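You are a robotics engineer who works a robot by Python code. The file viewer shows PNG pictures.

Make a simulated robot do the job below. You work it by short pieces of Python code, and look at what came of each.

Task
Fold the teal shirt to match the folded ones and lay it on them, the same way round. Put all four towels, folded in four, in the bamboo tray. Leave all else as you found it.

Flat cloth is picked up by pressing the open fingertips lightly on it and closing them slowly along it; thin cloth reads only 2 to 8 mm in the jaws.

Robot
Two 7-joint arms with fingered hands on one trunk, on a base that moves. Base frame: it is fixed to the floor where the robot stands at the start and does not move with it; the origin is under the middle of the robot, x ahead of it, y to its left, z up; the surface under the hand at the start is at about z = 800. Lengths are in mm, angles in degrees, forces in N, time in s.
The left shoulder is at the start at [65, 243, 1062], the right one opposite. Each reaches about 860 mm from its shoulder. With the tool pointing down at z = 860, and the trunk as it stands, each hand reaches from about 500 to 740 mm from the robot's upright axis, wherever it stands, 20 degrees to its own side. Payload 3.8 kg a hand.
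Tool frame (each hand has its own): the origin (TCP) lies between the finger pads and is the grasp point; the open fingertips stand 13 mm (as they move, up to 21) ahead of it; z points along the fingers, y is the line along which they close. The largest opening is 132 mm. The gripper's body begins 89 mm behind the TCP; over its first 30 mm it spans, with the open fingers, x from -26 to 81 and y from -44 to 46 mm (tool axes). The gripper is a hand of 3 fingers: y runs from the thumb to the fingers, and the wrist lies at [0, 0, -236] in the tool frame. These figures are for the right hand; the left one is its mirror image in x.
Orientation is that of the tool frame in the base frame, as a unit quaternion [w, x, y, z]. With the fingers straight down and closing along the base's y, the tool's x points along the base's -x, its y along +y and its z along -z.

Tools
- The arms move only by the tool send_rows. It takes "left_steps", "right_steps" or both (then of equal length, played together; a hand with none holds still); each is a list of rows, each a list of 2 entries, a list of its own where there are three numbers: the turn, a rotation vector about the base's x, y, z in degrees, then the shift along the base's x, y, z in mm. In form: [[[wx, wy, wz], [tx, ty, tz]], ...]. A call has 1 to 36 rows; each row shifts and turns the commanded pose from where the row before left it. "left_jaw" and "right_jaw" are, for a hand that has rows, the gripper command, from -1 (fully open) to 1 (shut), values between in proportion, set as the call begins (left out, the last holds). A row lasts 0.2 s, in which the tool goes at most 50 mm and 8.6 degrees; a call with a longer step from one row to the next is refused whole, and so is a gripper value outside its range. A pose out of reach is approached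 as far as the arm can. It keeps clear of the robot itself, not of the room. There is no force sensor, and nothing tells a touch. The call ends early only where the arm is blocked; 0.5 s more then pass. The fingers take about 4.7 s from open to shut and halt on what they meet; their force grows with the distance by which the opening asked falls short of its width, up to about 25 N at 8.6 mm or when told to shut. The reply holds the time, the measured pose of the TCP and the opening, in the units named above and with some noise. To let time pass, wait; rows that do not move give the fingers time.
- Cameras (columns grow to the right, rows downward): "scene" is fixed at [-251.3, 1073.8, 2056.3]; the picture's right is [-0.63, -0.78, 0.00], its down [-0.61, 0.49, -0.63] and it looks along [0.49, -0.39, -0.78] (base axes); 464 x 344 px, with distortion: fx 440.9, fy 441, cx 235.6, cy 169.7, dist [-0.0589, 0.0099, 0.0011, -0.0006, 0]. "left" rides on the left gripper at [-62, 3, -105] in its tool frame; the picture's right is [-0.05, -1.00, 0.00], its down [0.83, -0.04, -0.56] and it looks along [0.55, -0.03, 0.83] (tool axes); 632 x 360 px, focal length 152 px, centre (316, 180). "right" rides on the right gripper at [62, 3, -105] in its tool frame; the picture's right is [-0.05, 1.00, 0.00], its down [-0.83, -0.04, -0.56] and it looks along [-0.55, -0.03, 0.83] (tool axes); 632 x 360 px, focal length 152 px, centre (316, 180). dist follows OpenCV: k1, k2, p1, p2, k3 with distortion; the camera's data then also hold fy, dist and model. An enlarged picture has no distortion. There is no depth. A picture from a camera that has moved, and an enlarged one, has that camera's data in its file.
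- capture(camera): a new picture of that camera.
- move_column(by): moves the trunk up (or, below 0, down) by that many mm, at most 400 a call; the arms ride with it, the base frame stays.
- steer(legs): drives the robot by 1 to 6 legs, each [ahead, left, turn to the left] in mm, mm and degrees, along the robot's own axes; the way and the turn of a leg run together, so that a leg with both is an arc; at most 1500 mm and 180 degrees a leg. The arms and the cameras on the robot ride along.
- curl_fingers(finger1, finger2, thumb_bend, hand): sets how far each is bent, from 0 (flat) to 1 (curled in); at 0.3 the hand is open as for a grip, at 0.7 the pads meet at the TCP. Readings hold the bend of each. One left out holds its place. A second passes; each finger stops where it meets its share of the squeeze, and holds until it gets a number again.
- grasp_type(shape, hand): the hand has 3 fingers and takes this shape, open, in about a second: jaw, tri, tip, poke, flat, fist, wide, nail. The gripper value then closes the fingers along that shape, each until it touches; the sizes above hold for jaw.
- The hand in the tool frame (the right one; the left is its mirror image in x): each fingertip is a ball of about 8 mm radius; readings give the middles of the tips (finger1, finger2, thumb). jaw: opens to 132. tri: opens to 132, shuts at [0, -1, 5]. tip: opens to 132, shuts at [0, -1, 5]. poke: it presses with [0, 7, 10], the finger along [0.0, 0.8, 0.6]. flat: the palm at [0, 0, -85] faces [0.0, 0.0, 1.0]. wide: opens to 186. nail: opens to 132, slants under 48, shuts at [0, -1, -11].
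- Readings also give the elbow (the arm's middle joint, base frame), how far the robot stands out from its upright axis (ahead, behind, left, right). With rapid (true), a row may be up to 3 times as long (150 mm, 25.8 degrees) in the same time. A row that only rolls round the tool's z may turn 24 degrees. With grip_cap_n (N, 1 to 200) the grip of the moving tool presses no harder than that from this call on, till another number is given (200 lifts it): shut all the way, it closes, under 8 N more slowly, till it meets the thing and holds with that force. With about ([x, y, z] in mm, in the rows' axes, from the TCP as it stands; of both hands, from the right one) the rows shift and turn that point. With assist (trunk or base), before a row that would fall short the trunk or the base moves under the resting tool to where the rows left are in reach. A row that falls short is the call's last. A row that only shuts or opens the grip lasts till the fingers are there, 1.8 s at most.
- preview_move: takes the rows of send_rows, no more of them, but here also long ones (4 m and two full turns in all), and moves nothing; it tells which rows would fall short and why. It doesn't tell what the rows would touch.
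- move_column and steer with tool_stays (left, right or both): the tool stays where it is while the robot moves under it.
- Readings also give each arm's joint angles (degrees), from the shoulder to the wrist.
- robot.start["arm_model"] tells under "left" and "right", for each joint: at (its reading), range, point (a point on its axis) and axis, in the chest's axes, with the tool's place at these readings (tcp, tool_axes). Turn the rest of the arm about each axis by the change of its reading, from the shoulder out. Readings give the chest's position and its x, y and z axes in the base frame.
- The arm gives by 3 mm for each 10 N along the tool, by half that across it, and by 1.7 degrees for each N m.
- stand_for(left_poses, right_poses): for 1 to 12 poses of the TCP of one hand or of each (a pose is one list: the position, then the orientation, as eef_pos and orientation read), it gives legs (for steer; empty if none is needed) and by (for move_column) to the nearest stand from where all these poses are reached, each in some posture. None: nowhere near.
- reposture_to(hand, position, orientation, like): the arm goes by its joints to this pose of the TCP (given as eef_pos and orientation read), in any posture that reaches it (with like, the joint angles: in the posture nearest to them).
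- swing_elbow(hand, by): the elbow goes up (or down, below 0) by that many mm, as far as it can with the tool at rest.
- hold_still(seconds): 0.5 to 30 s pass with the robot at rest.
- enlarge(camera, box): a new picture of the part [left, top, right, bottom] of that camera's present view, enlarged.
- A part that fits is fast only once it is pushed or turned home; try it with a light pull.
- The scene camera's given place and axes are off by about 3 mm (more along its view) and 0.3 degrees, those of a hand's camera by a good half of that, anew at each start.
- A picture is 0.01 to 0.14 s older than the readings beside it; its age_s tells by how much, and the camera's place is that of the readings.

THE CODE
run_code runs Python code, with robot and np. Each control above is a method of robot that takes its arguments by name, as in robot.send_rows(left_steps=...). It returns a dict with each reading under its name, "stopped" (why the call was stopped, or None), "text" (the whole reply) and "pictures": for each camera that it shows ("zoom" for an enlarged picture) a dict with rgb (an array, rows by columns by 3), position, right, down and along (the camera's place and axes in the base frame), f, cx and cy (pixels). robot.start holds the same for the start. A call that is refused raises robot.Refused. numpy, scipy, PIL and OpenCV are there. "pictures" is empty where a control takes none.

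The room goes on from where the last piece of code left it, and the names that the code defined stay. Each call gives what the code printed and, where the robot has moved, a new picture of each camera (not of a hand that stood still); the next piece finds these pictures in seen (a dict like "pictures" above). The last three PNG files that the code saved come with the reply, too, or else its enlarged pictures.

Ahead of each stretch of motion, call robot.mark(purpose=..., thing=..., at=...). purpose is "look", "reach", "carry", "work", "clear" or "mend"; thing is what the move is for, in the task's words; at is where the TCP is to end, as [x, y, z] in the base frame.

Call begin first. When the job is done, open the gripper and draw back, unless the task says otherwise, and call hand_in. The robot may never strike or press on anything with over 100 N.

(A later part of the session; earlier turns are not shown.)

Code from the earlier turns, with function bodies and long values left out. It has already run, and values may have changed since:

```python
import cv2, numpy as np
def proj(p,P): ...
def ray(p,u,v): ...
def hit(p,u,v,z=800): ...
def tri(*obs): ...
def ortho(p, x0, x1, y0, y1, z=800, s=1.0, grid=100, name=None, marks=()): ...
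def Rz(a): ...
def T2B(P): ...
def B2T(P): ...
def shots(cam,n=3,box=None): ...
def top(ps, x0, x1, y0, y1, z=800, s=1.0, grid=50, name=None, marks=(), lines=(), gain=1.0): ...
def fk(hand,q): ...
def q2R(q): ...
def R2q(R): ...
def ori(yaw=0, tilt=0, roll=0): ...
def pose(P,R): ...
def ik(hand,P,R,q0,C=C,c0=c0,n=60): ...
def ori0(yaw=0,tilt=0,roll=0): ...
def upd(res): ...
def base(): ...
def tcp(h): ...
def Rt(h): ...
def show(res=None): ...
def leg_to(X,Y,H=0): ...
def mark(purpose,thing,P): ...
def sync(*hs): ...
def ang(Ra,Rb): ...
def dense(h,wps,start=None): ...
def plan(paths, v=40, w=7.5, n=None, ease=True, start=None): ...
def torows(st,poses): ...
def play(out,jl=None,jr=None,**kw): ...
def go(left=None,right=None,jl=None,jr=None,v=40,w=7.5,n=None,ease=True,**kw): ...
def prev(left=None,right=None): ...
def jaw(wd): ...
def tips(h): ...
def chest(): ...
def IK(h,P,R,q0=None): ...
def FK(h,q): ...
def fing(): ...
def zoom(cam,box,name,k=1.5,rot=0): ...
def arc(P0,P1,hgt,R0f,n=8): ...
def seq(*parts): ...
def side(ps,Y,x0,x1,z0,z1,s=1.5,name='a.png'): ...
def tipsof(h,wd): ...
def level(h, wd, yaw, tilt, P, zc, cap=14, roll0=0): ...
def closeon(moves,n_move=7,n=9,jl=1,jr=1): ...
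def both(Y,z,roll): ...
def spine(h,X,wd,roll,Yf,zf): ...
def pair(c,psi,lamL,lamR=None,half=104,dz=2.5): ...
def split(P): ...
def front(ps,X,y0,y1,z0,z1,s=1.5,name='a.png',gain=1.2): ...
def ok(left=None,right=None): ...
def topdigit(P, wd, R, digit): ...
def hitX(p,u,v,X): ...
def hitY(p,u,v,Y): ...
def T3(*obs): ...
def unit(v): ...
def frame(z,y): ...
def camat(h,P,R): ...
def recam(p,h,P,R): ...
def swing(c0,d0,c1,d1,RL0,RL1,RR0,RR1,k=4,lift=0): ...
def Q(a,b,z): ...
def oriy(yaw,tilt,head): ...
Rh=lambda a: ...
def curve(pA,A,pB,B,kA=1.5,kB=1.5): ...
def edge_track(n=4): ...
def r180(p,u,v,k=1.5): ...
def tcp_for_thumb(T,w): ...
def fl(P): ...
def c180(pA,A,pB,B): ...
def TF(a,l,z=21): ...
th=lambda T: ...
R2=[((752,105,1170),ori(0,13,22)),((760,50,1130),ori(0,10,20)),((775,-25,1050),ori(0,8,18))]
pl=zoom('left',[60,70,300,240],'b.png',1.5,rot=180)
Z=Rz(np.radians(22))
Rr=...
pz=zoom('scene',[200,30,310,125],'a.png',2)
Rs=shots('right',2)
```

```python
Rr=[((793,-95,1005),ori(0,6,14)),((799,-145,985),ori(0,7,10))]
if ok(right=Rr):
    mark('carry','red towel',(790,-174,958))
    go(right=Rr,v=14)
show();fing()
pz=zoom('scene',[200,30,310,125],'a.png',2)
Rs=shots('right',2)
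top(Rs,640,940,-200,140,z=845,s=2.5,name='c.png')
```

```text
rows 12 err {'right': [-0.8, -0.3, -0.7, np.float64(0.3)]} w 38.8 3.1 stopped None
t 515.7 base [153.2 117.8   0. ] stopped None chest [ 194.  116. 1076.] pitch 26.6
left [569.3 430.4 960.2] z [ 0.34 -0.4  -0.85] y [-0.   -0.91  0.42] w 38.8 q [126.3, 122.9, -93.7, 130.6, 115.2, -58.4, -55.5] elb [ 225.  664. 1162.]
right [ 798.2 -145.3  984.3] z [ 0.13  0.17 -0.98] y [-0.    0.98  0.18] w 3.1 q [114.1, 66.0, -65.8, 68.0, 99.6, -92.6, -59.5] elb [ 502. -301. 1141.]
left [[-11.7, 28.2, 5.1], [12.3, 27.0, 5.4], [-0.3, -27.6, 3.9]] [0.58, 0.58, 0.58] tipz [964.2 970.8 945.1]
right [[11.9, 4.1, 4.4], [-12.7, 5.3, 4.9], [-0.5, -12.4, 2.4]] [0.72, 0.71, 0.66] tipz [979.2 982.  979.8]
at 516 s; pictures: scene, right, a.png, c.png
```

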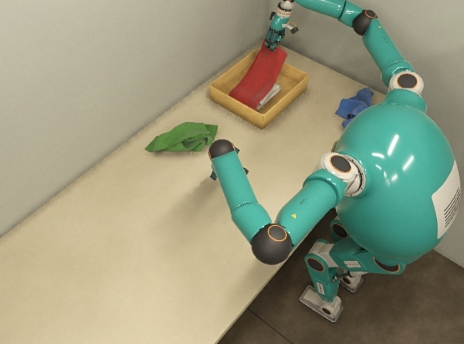

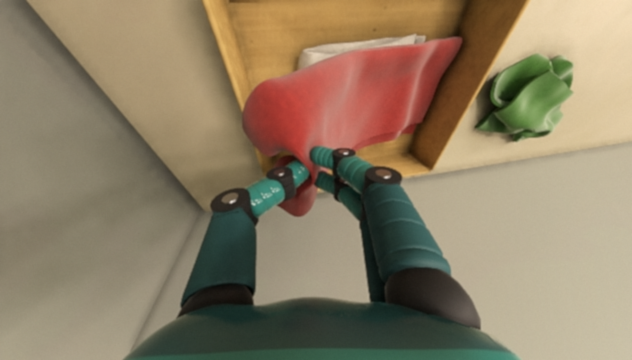

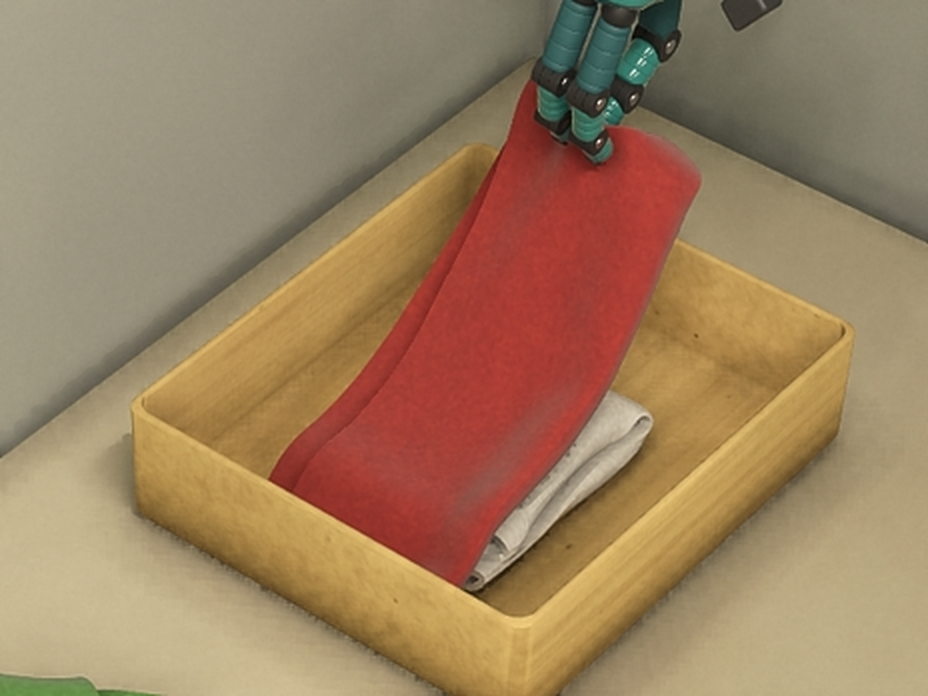

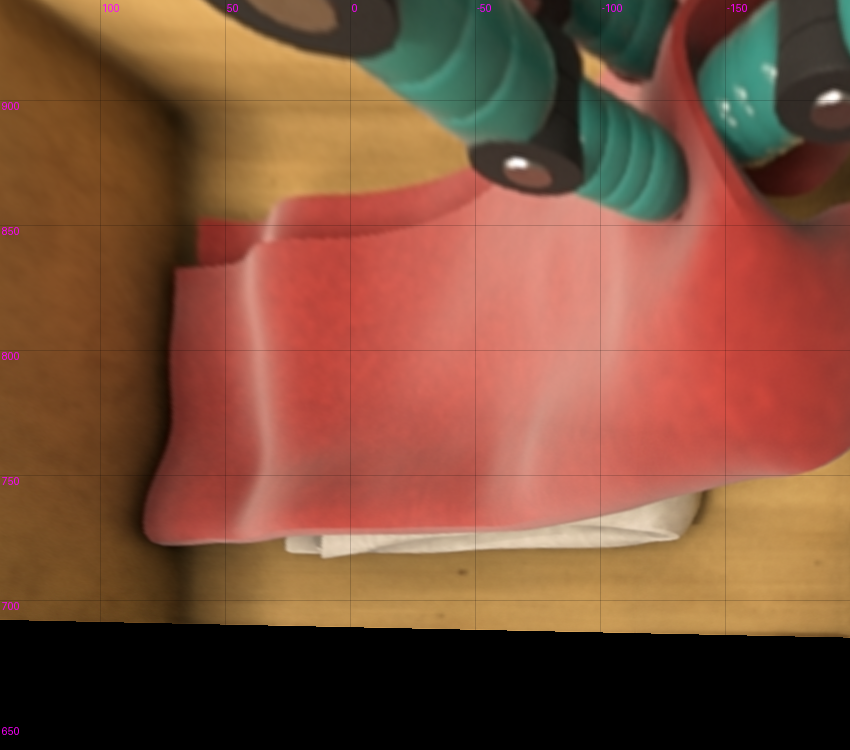

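```python
Rr=[((798,-200,982),ori(0,10,8))]
if ok(right=Rr):
    go(right=Rr,v=12)
show();fing()
pz=zoom('scene',[200,30,310,125],'a.png',2)
Rs=shots('right',2)
top(Rs,640,940,-200,140,z=845,s=2.5,name='c.png')
```

```text
rows 7 err {'right': [0.5, -0.0, -0.3, np.float64(0.2)]} w 38.8 3.1 stopped None
t 518.1 base [153.2 117.8   0. ] stopped None chest [ 194.  116. 1076.] pitch 26.6
left [569.3 430.4 960.3] z [ 0.34 -0.4  -0.85] y [-0.   -0.91  0.42] w 38.8 q [126.3, 122.9, -93.7, 130.6, 115.2, -58.4, -55.5] elb [ 225.  664. 1162.]
right [ 798.5 -200.   981.7] z [ 0.17  0.14 -0.98] y [-0.    0.99  0.14] w 3.1 q [111.7, 71.3, -64.7, 69.1, 97.5, -91.4, -64.3] elb [ 484. -326. 1139.]
left [[-11.7, 28.2, 5.1], [12.3, 27.0, 5.4], [-0.3, -27.6, 3.9]] [0.58, 0.58, 0.58] tipz [964.3 970.9 945.2]
right [[11.9, 4.1, 4.4], [-12.7, 5.3, 4.9], [-0.5, -12.4, 2.4]] [0.72, 0.71, 0.66] tipz [976.  979.8 977.7]
at 519 s; pictures: scene, right, a.png, c.png
```

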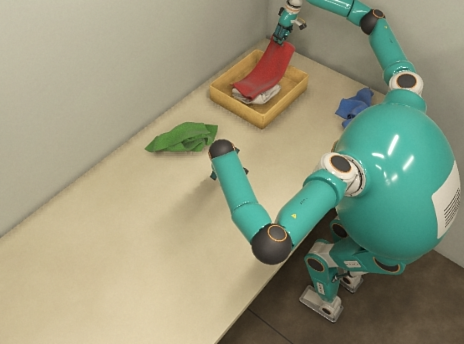

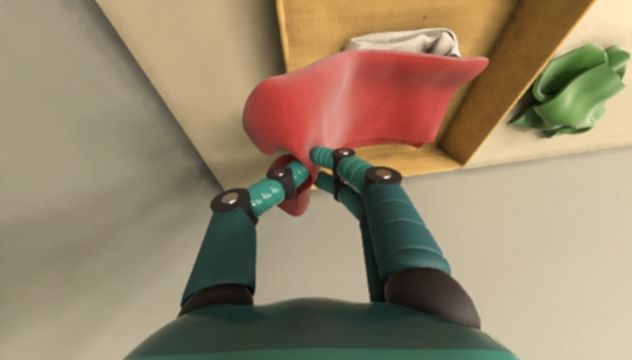

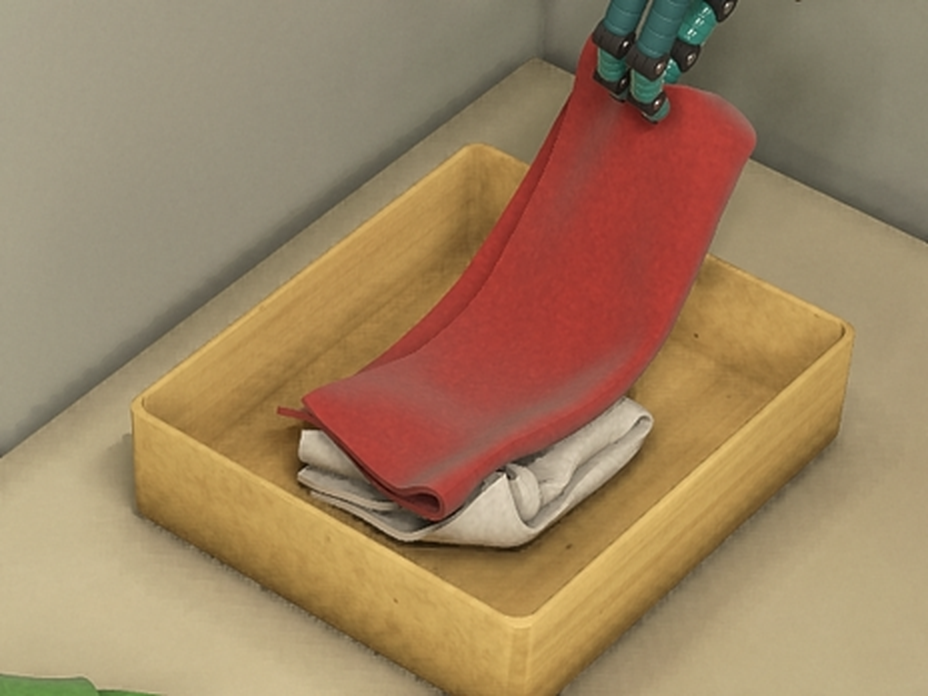

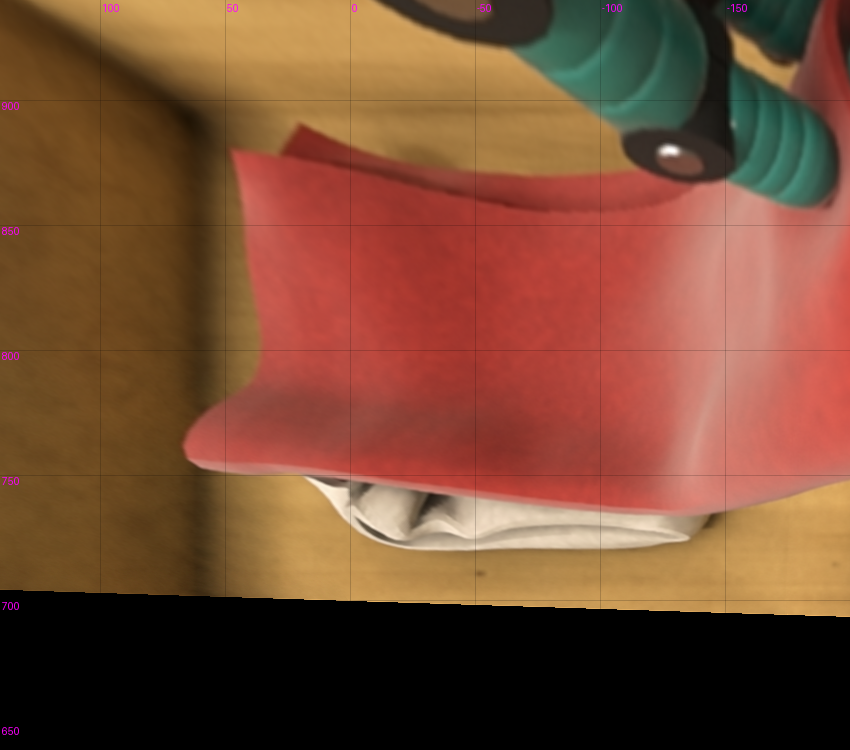

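```python
Rr=[((798,-130,984),ori(0,8,8))]
if ok(right=Rr):
    mark('mend','white towel',Rr[-1][0])
    go(right=Rr,v=14)
show();fing()
pz=zoom('scene',[200,30,310,125],'a.png',2)
Rs=shots('right',2)
top(Rs,640,940,-200,140,z=845,s=2.5,name='c.png')
```

```text
rows 8 err {'right': [-0.0, 0.5, -0.4, np.float64(0.1)]} w 38.8 3.1 stopped None
t 520.9 base [153.2 117.8   0. ] stopped None chest [ 195.  116. 1073.] pitch 26.9
left [569.5 430.5 960.3] z [ 0.34 -0.4  -0.85] y [-0.   -0.91  0.42] w 38.8 q [126.7, 123.1, -93.1, 130.5, 115.5, -59.0, -55.3] elb [ 225.  664. 1158.]
right [ 798.  -129.5  983.6] z [ 0.14  0.14 -0.98] y [0.   0.99 0.14] w 3.1 q [116.1, 64.9, -67.3, 70.1, 98.1, -92.6, -56.1] elb [ 507. -294. 1143.]
left [[-11.7, 28.2, 5.1], [12.3, 27.0, 5.4], [-0.3, -27.6, 3.9]] [0.58, 0.58, 0.58] tipz [964.3 970.9 945.2]
right [[11.9, 4.1, 4.4], [-12.7, 5.3, 4.9], [-0.5, -12.4, 2.4]] [0.72, 0.71, 0.66] tipz [978.2 981.3 979.6]
at 521 s; pictures: scene, right, a.png, c.png
```

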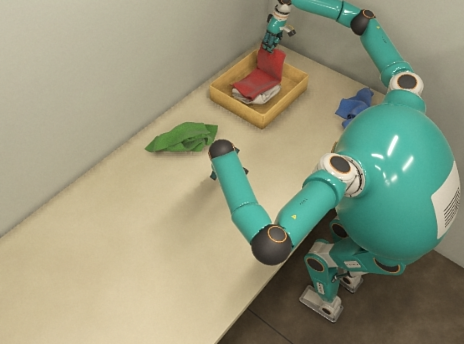

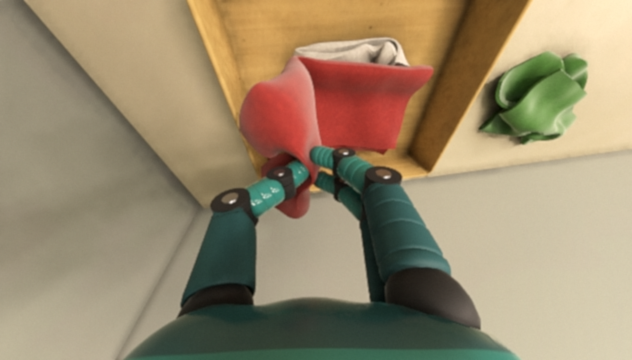

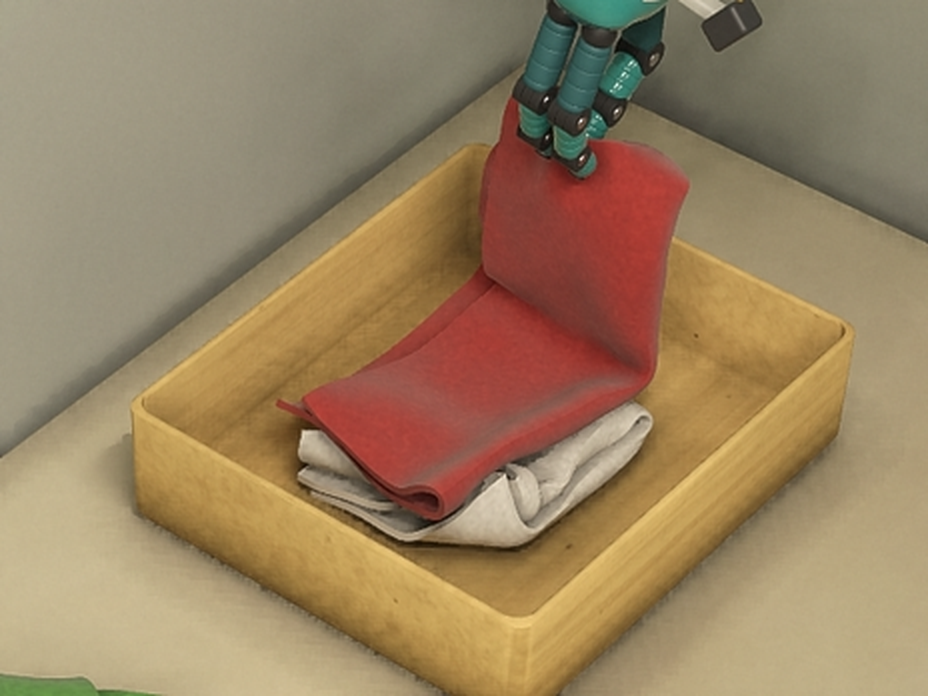

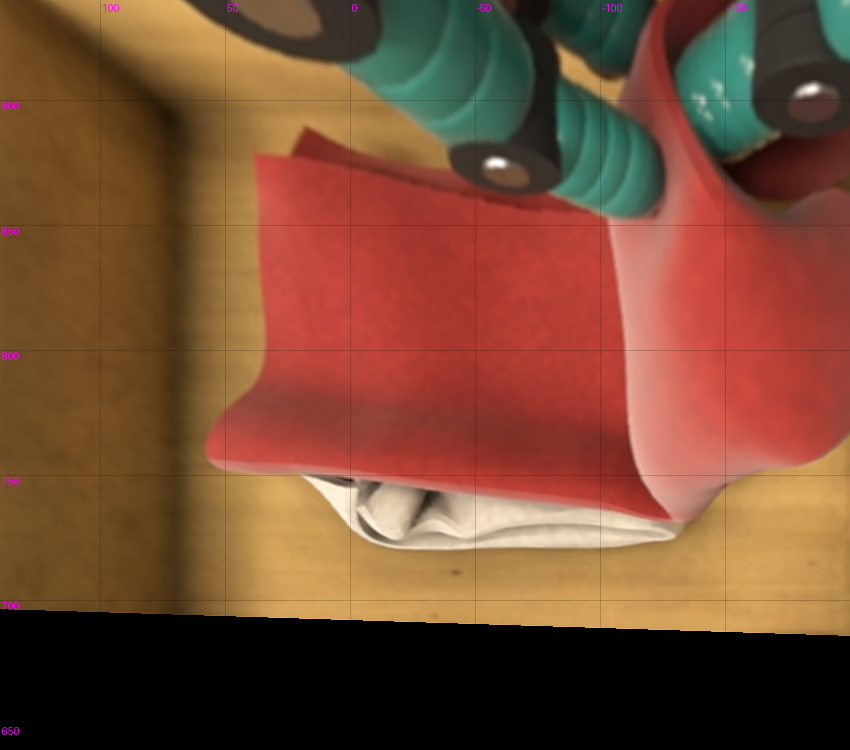

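```python
Rr=[((790,-55,1085),ori(0,10,10)),((772,35,1150),ori(4,13,16)),((758,115,1190),ori(12,15,24)),((752,165,1222),ori(20,15,26))]
if ok(right=Rr):
    go(right=Rr,v=24)
show();fing()
pz=zoom('scene',[200,30,310,125],'a.png',2)
pr=zoom('right',[60,30,300,170],'c.png',1.5,rot=180)
```

```text
rows 19 err {'right': [0.2, 0.2, -0.7, np.float64(0.2)]} w 38.8 3.1 stopped None
t 525.3 base [153.2 117.8   0. ] stopped None chest [ 194.  117. 1074.] pitch 26.7
left [569.4 430.5 960.2] z [ 0.34 -0.4  -0.85] y [-0.   -0.91  0.42] w 38.8 q [126.6, 123.0, -93.3, 130.6, 115.4, -58.8, -55.4] elb [ 225.  664. 1160.]
right [ 752.2  165.2 1221.3] z [ 0.26  0.42 -0.87] y [-0.33  0.88  0.33] w 3.1 q [142.8, 34.8, -58.3, 48.1, 100.9, -95.3, -53.0] elb [ 520. -108. 1253.]
left [[-11.7, 28.2, 5.1], [12.3, 27.0, 5.4], [-0.3, -27.6, 3.9]] [0.58, 0.58, 0.58] tipz [964.2 970.8 945.1]
right [[11.9, 4.1, 4.4], [-12.7, 5.3, 4.9], [-0.5, -12.4, 2.4]] [0.71, 0.71, 0.67] tipz [1214.4 1223.5 1215.3]
at 526 s; pictures: scene, right, a.png, c.png
```

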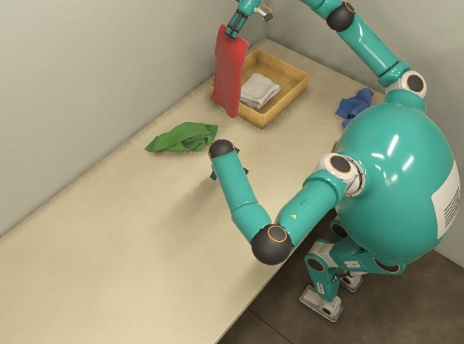

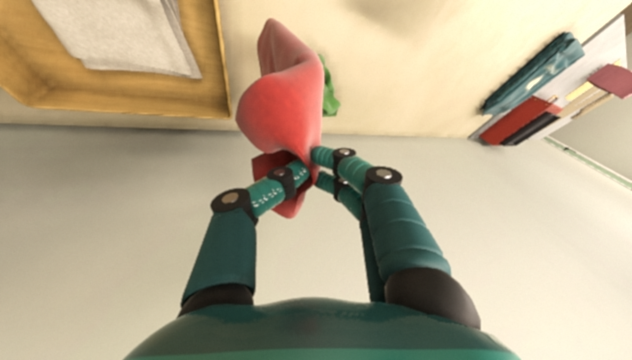

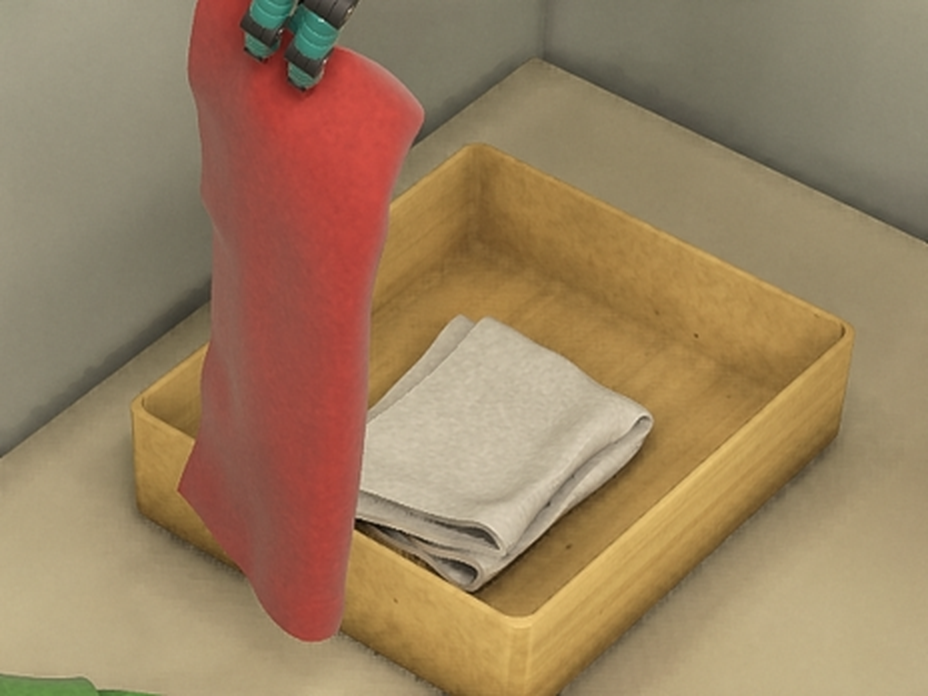

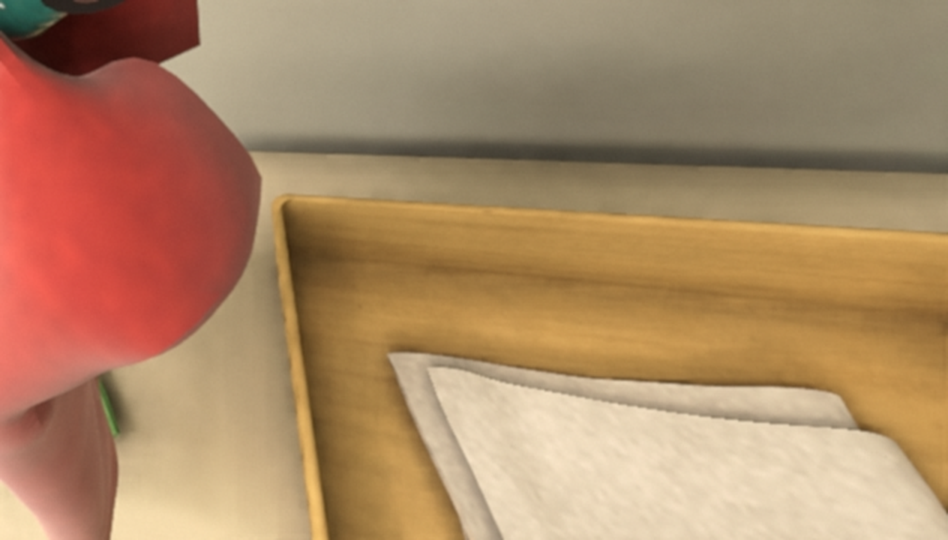

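```python
Rr=[((758,125,1172),ori(14,12,22)),((774,50,1140),ori(8,8,20)),((790,-25,1112),ori(3,6,18))]
if ok(right=Rr+[((795,-70,1105),ori(2,6,16))]):
    mark('carry','red towel',(790,-174,958))
    go(right=Rr,v=18)
show();fing()
pz=zoom('scene',[200,30,310,125],'a.png',2)
Rs=shots('right',2)
top(Rs,640,940,-170,170,z=882,s=2.5,name='c.png')
```

```text
rows 15 err {'right': [0.2, -0.3, -0.9, np.float64(0.4)]} w 38.8 3.1 stopped None
t 534.3 base [153.2 117.8   0. ] stopped None chest [ 194.  116. 1075.] pitch 26.7
left [569.4 430.5 960.3] z [ 0.34 -0.4  -0.85] y [-0.   -0.91  0.42] w 38.8 q [126.5, 122.9, -93.4, 130.6, 115.3, -58.6, -55.4] elb [ 225.  664. 1160.]
right [ 790.2  -25.3 1111.1] z [ 0.11  0.31 -0.95] y [-0.06  0.95  0.3 ] w 3.1 q [128.4, 52.2, -60.8, 54.1, 103.5, -102.3, -54.7] elb [ 530. -218. 1194.]
left [[-11.7, 28.2, 5.1], [12.3, 27.0, 5.4], [-0.3, -27.6, 3.9]] [0.58, 0.58, 0.58] tipz [964.3 970.9 945.2]
right [[11.9, 4.1, 4.4], [-12.7, 5.3, 4.9], [-0.5, -12.4, 2.4]] [0.71, 0.71, 0.67] tipz [1106.7 1109.6 1105.1]
at 535 s; pictures: scene, right, a.png, c.png
```

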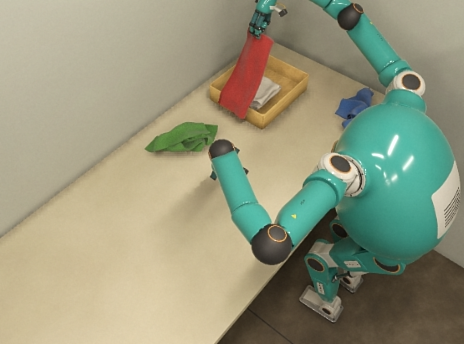

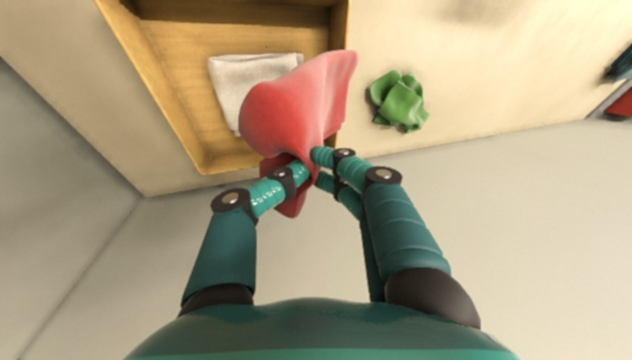

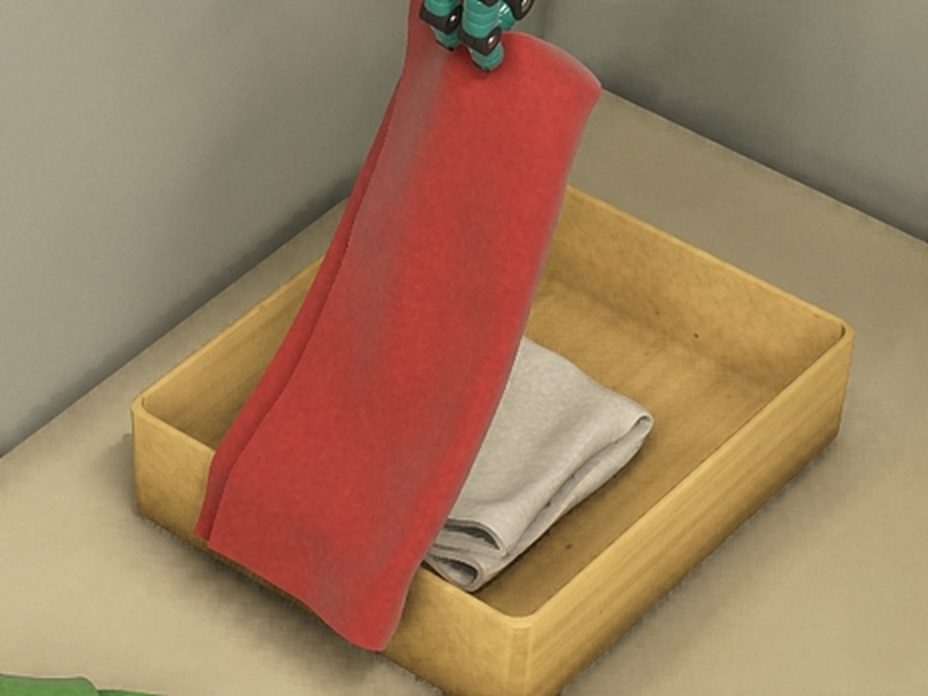

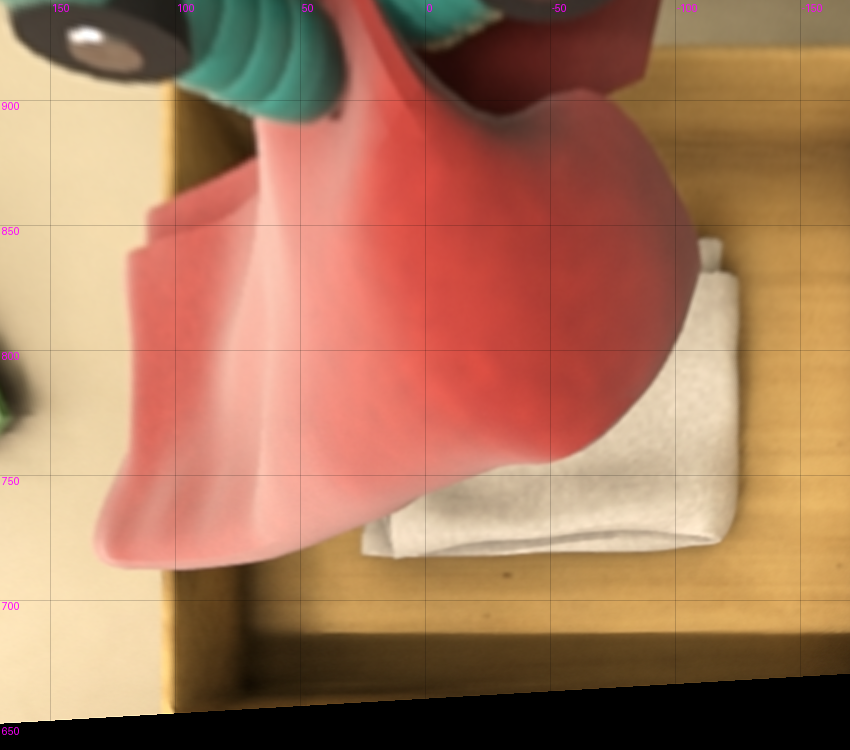

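```python
show(); fing()
```

```text
t 534.3 base [153.2 117.8   0. ] stopped None chest [ 194.  116. 1075.] pitch 26.7
left [569.4 430.5 960.3] z [ 0.34 -0.4  -0.85] y [-0.   -0.91  0.42] w 38.8 q [126.5, 122.9, -93.4, 130.6, 115.3, -58.6, -55.4] elb [ 225.  664. 1160.]
right [ 790.2  -25.3 1111.1] z [ 0.11  0.31 -0.95] y [-0.06  0.95  0.3 ] w 3.1 q [128.4, 52.2, -60.8, 54.1, 103.5, -102.3, -54.7] elb [ 530. -218. 1194.]
left [[-11.7, 28.2, 5.1], [12.3, 27.0, 5.4], [-0.3, -27.6, 3.9]] [0.58, 0.58, 0.58] tipz [964.3 970.9 945.2]
right [[11.9, 4.1, 4.4], [-12.7, 5.3, 4.9], [-0.5, -12.4, 2.4]] [0.71, 0.71, 0.67] tipz [1106.7 1109.6 1105.1]
at 535 s; pictures: none, as the robot has not moved
```

```python
a=zoom('scene',[170,10,330,130],'s1.png')
b=robot.capture(camera='left')['pictures']['left']
c=robot.capture(camera='right')['pictures']['right']
from PIL import Image
Image.fromarray(b['rgb']).resize((1264,720)).save('l.png')
Image.fromarray(c['rgb']).resize((1264,720)).save('r.png')
```

```text
at 535 s; pictures: s1.png, l.png, r.png
```

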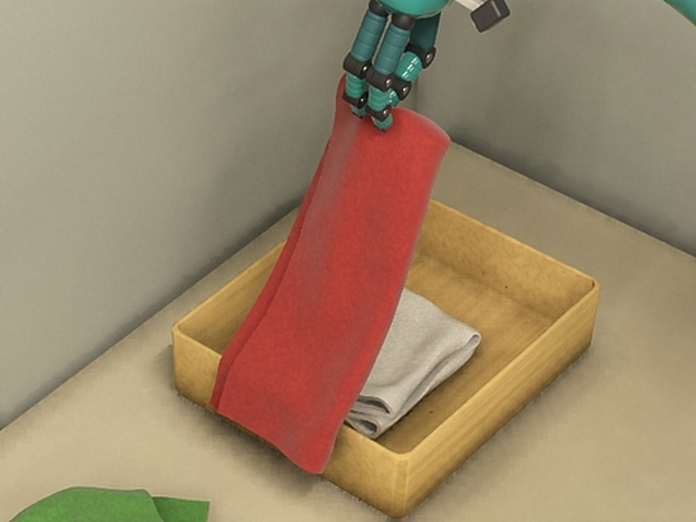

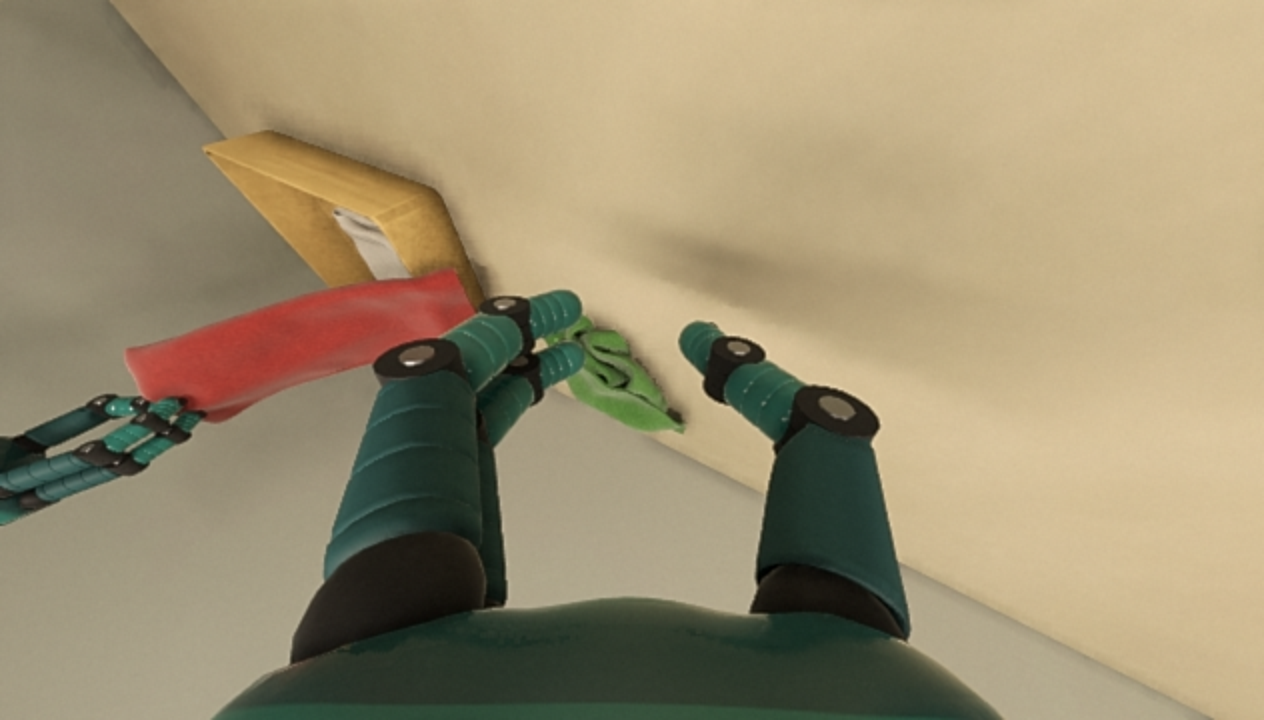

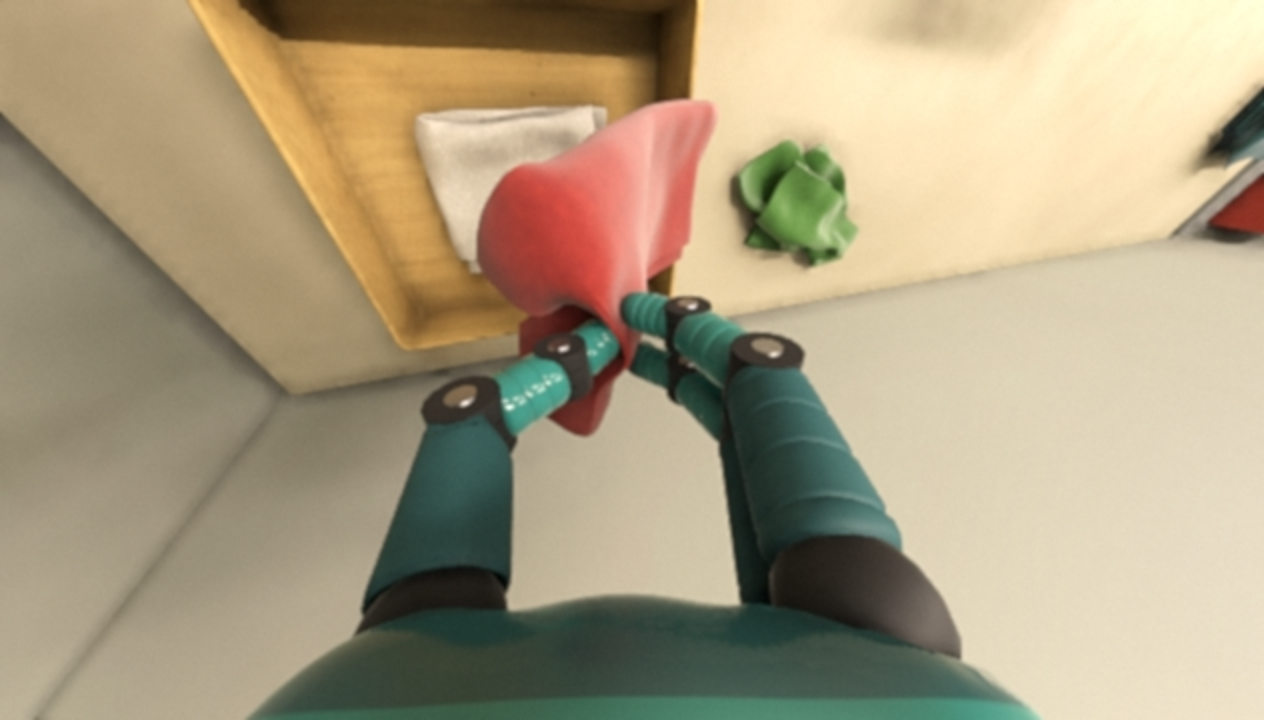

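```python
mark('carry','red towel',(794,-66,1112))
p=[((794,-66,1112),ori(3,7,18))]
if ok(right=p): go(right=p,v=10)
a=zoom('scene',[190,10,330,125],'s1.png')
b=zoom('left',[90,50,290,230],'l1.png')
c=zoom('right',[170,10,430,200],'r1.png',rot=180)
```

```text
rows 7 err {'right': [0.1, -0.7, -1.2, np.float64(0.1)]} w 38.8 2.8 stopped None
at 537 s; pictures: scene, right, s1.png, l1.png, r1.png
```

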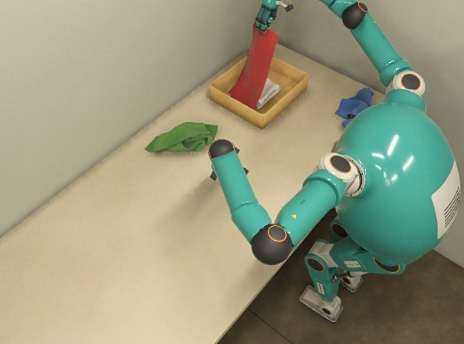

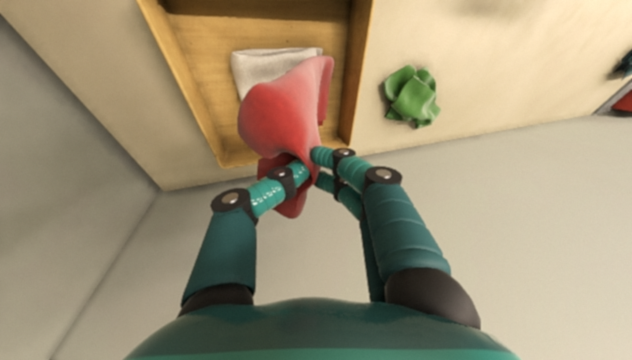

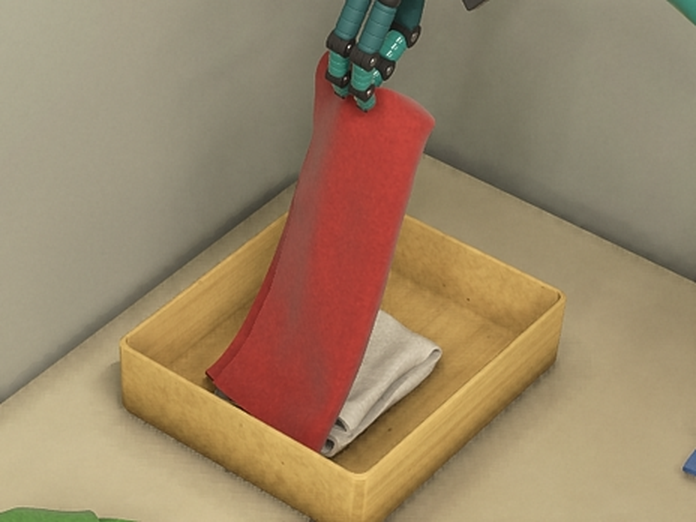

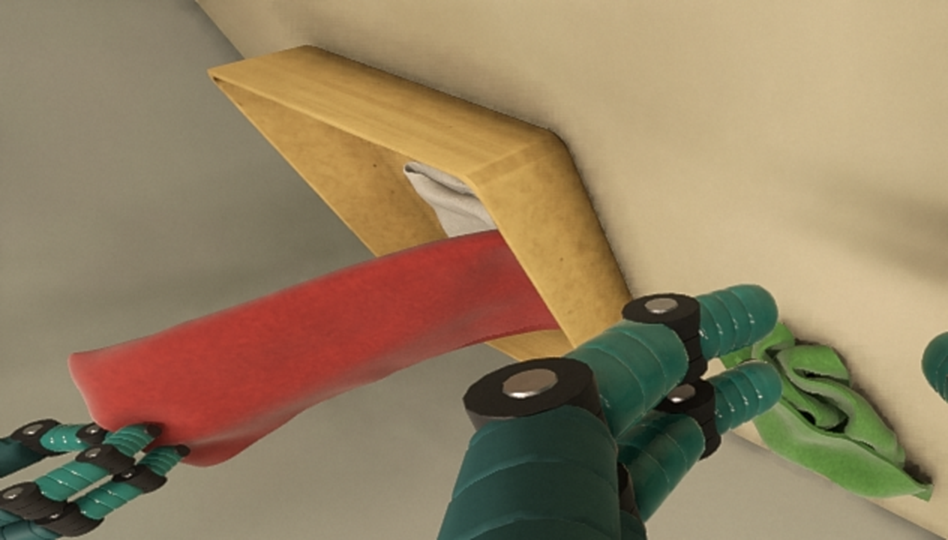

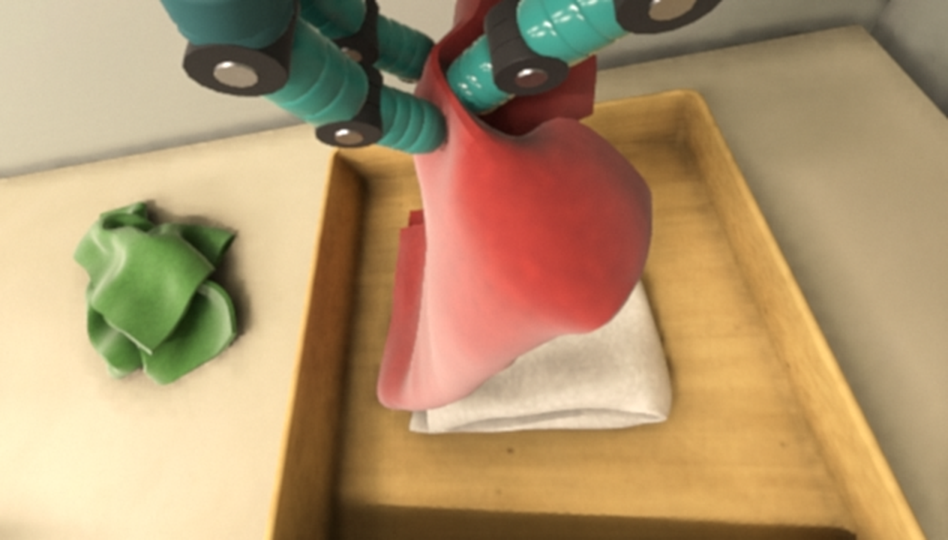

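```python
print(T3((a,206/1.5,374/1.5),r180(c,411,211)))
print(T3((a,215/1.5,383/1.5),r180(c,402,229)))
for uv in [(381,400),(402,229),(411,211),(412,430),(668,418)]:
    for z in (835,850): print(uv,z,B2T(hit(*r180(c,*uv),z)).round(0))
```

```text
(array([874.2,  40.3, 834.4]), array([4.6, 4.6]))
(array([857.6,  47.3, 837.7]), array([4.5, 4.5]))
(381, 400) 835 [735.  57. 835.]
(381, 400) 850 [734.  51. 850.]
(402, 229) 835 [854.  46. 835.]
(402, 229) 850 [848.  41. 850.]
(411, 211) 835 [869.  38. 835.]
(411, 211) 850 [863.  33. 850.]
(412, 430) 835 [718.  33. 835.]
(412, 430) 850 [718.  28. 850.]
(668, 418) 835 [ 724. -130.  835.]
(668, 418) 850 [ 724. -129.  850.]
at 537 s; pictures: none, as the robot has not moved
```

```python
mark('work','red towel',(789,-150,962))
p=[((792,-106,1070),ori(2,8,17)),((790,-152,1005),ori(1,10,12)),((789,-163,964),ori(0,12,5))]
if ok(right=p): go(right=p,v=20)
a=zoom('scene',[190,10,330,125],'s1.png')
b=zoom('left',[90,50,290,230],'l1.png')
c=zoom('right',[170,10,450,220],'r1.png',rot=180)
```

```text
rows 12 err {'right': [0.1, -0.0, -0.8, np.float64(0.1)]} w 38.8 3.1 stopped None
at 540 s; pictures: scene, right, s1.png, l1.png, r1.png
```

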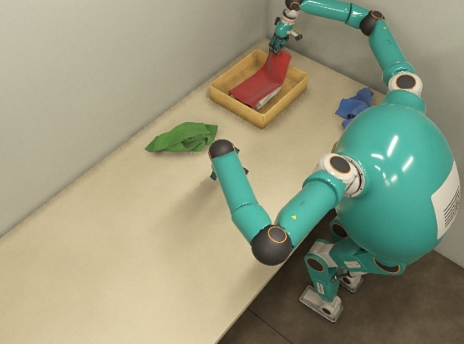

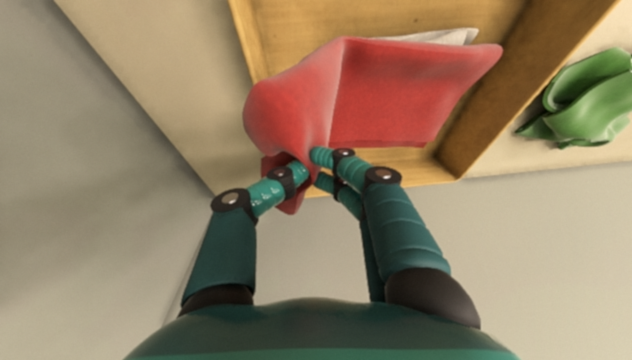

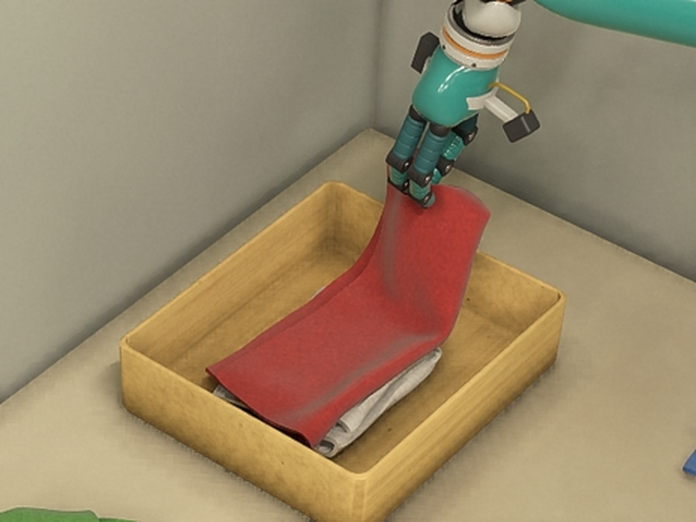

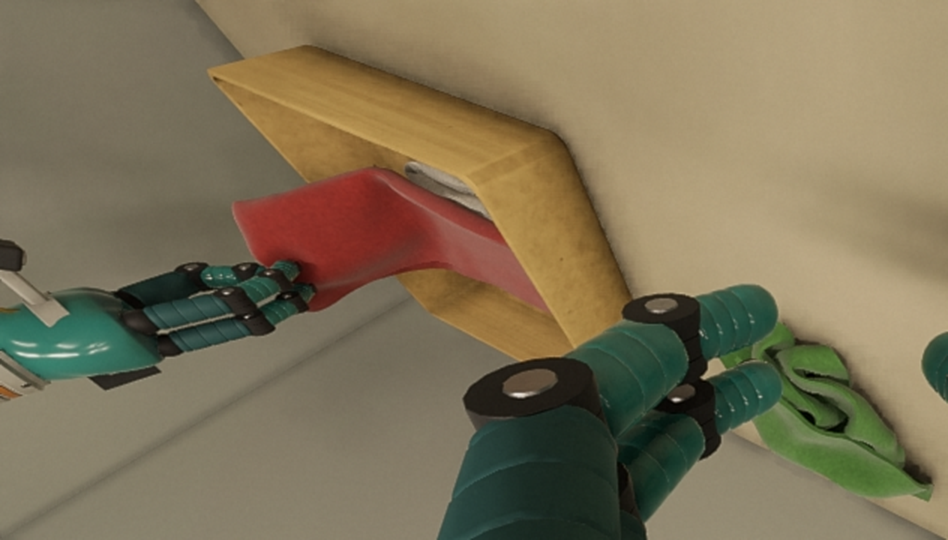

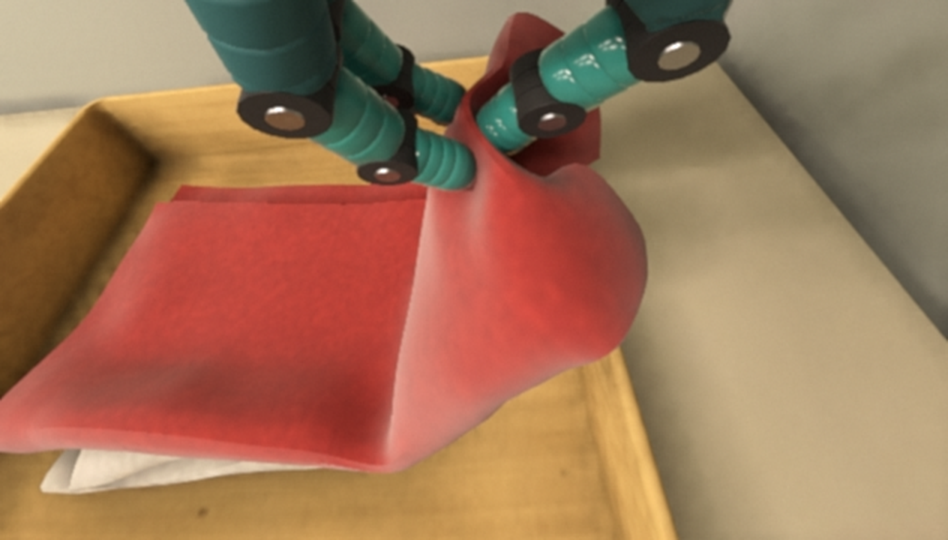

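```python
mark('work','red towel',(792,-14,882))
p=[((788,-128,957),ori(0,13,-4)),((790,-68,921),ori(0,11,-14)),((792,-16,882),ori(0,9,-22))]
if ok(right=p): go(right=p,v=22)
a=zoom('scene',[200,30,310,125],'s1.png')
b=zoom('left',[90,50,290,230],'l1.png')
c=zoom('right',[130,0,480,230],'r1.png',rot=180)
```

```text
rows 10 err {'right': [-0.0, 0.1, -0.9, np.float64(0.3)]} w 38.8 3.1 stopped None
at 543 s; pictures: scene, right, s1.png, l1.png, r1.png
```

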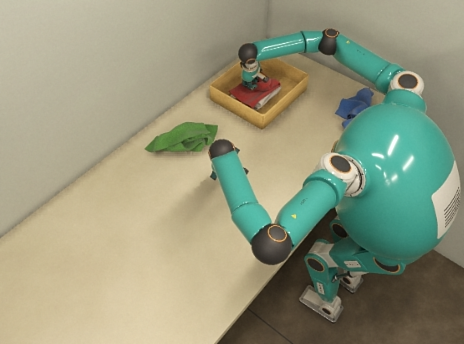

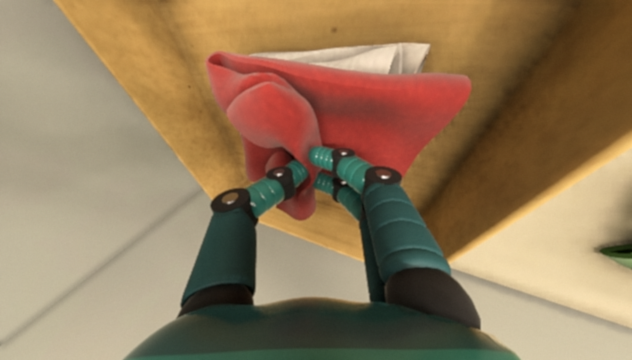

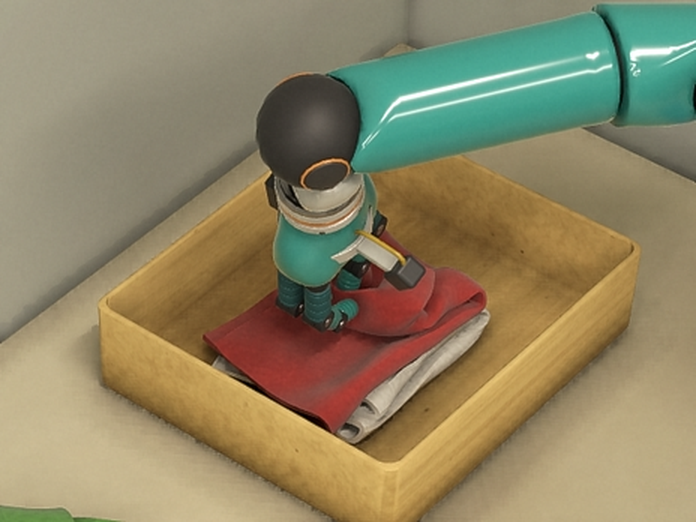

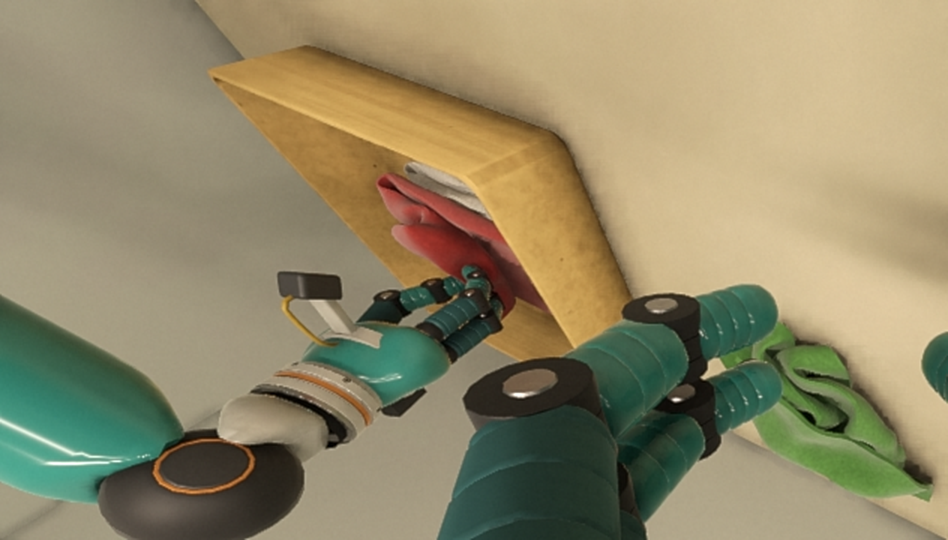

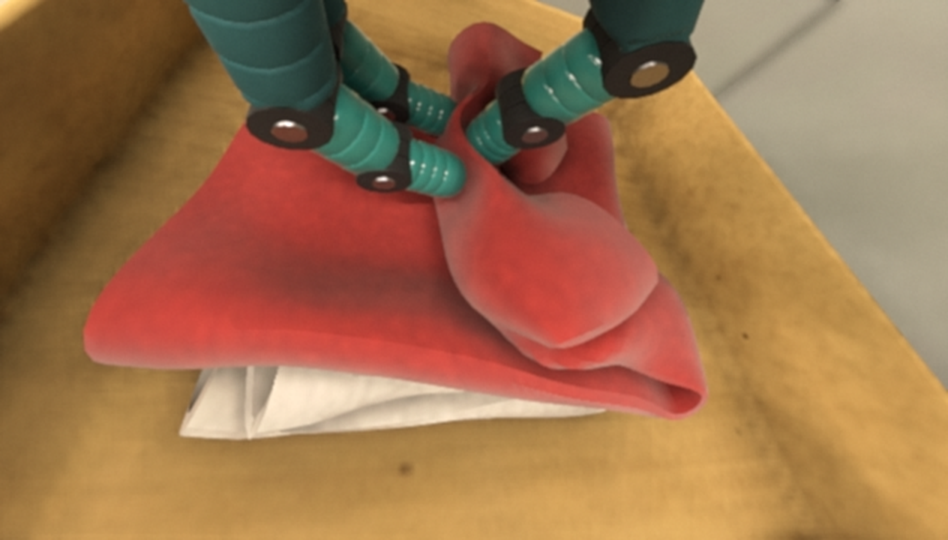

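```python
print('spine near',T3((a,486/1.5,298/1.5),r180(c,703,400),(b,380/1.5,182/1.5)))
print('free near',T3((a,333/1.5,430/1.5),r180(c,92,357)))
print('tab near',T3((a,430/1.5,280/1.5),r180(c,555,345),(b,392/1.5,230/1.5)))
print(B2T(hit(*r180(c,608,120),858)),B2T(hit(*r180(c,625,230),858)))
print(tips('right'))
```

```text
spine near (array([ 726.3, -117.2,  852.7]), array([4.2, 4.6, 4.1]))
free near (array([735.1,  62.2, 844.7]), array([2., 2.]))
tab near (array([733.9, -45.2, 894.9]), array([17.1, 11.7,  6.6]))
[ 852.44748885 -131.47341088  858.        ] [ 780.55866783 -109.04395378  858.        ]
[[780.95367127 -16.03121456 873.47188033]
 [804.33750693 -14.08133011 878.22310968]
 [792.91966685 -28.24033172 883.64303602]]
at 543 s; pictures: none, as the robot has not moved
```

```python
mark('work','red towel',(793,48,900))
p1=[((793,-6,894),ori(0,8,-42))]
p2=[((793,10,892),ori(0,8,-30)),((793,32,886),ori(0,8,-8)),((793,48,900),ori(0,8,4))]
p3=[((770,20,985),ori(0,8,0))]
if ok(right=p1+p2+p3):
    go(right=p1,v=15,w=6)
    go(right=p2,jr=jaw(26),v=9,w=6)
    mark('clear','red towel',(770,20,985))
    go(right=p3,v=30)
a=zoom('scene',[200,30,310,125],'s1.png')
b=zoom('left',[90,50,290,230],'l1.png')
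c=zoom('right',[130,0,480,230],'r1.png',rot=180)
```

```text
rows 6 err {'right': [0.2, -0.3, 0.1, np.float64(0.4)]} w 38.8 2.8 stopped None
rows 11 err {'right': [-0.1, -0.4, -1.1, np.float64(0.4)]} w 38.8 26.7 stopped None
rows 6 err {'right': [0.3, 0.4, -0.5, np.float64(0.2)]} w 38.8 26.7 stopped None
at 549 s; pictures: scene, right, s1.png, l1.png, r1.png
```

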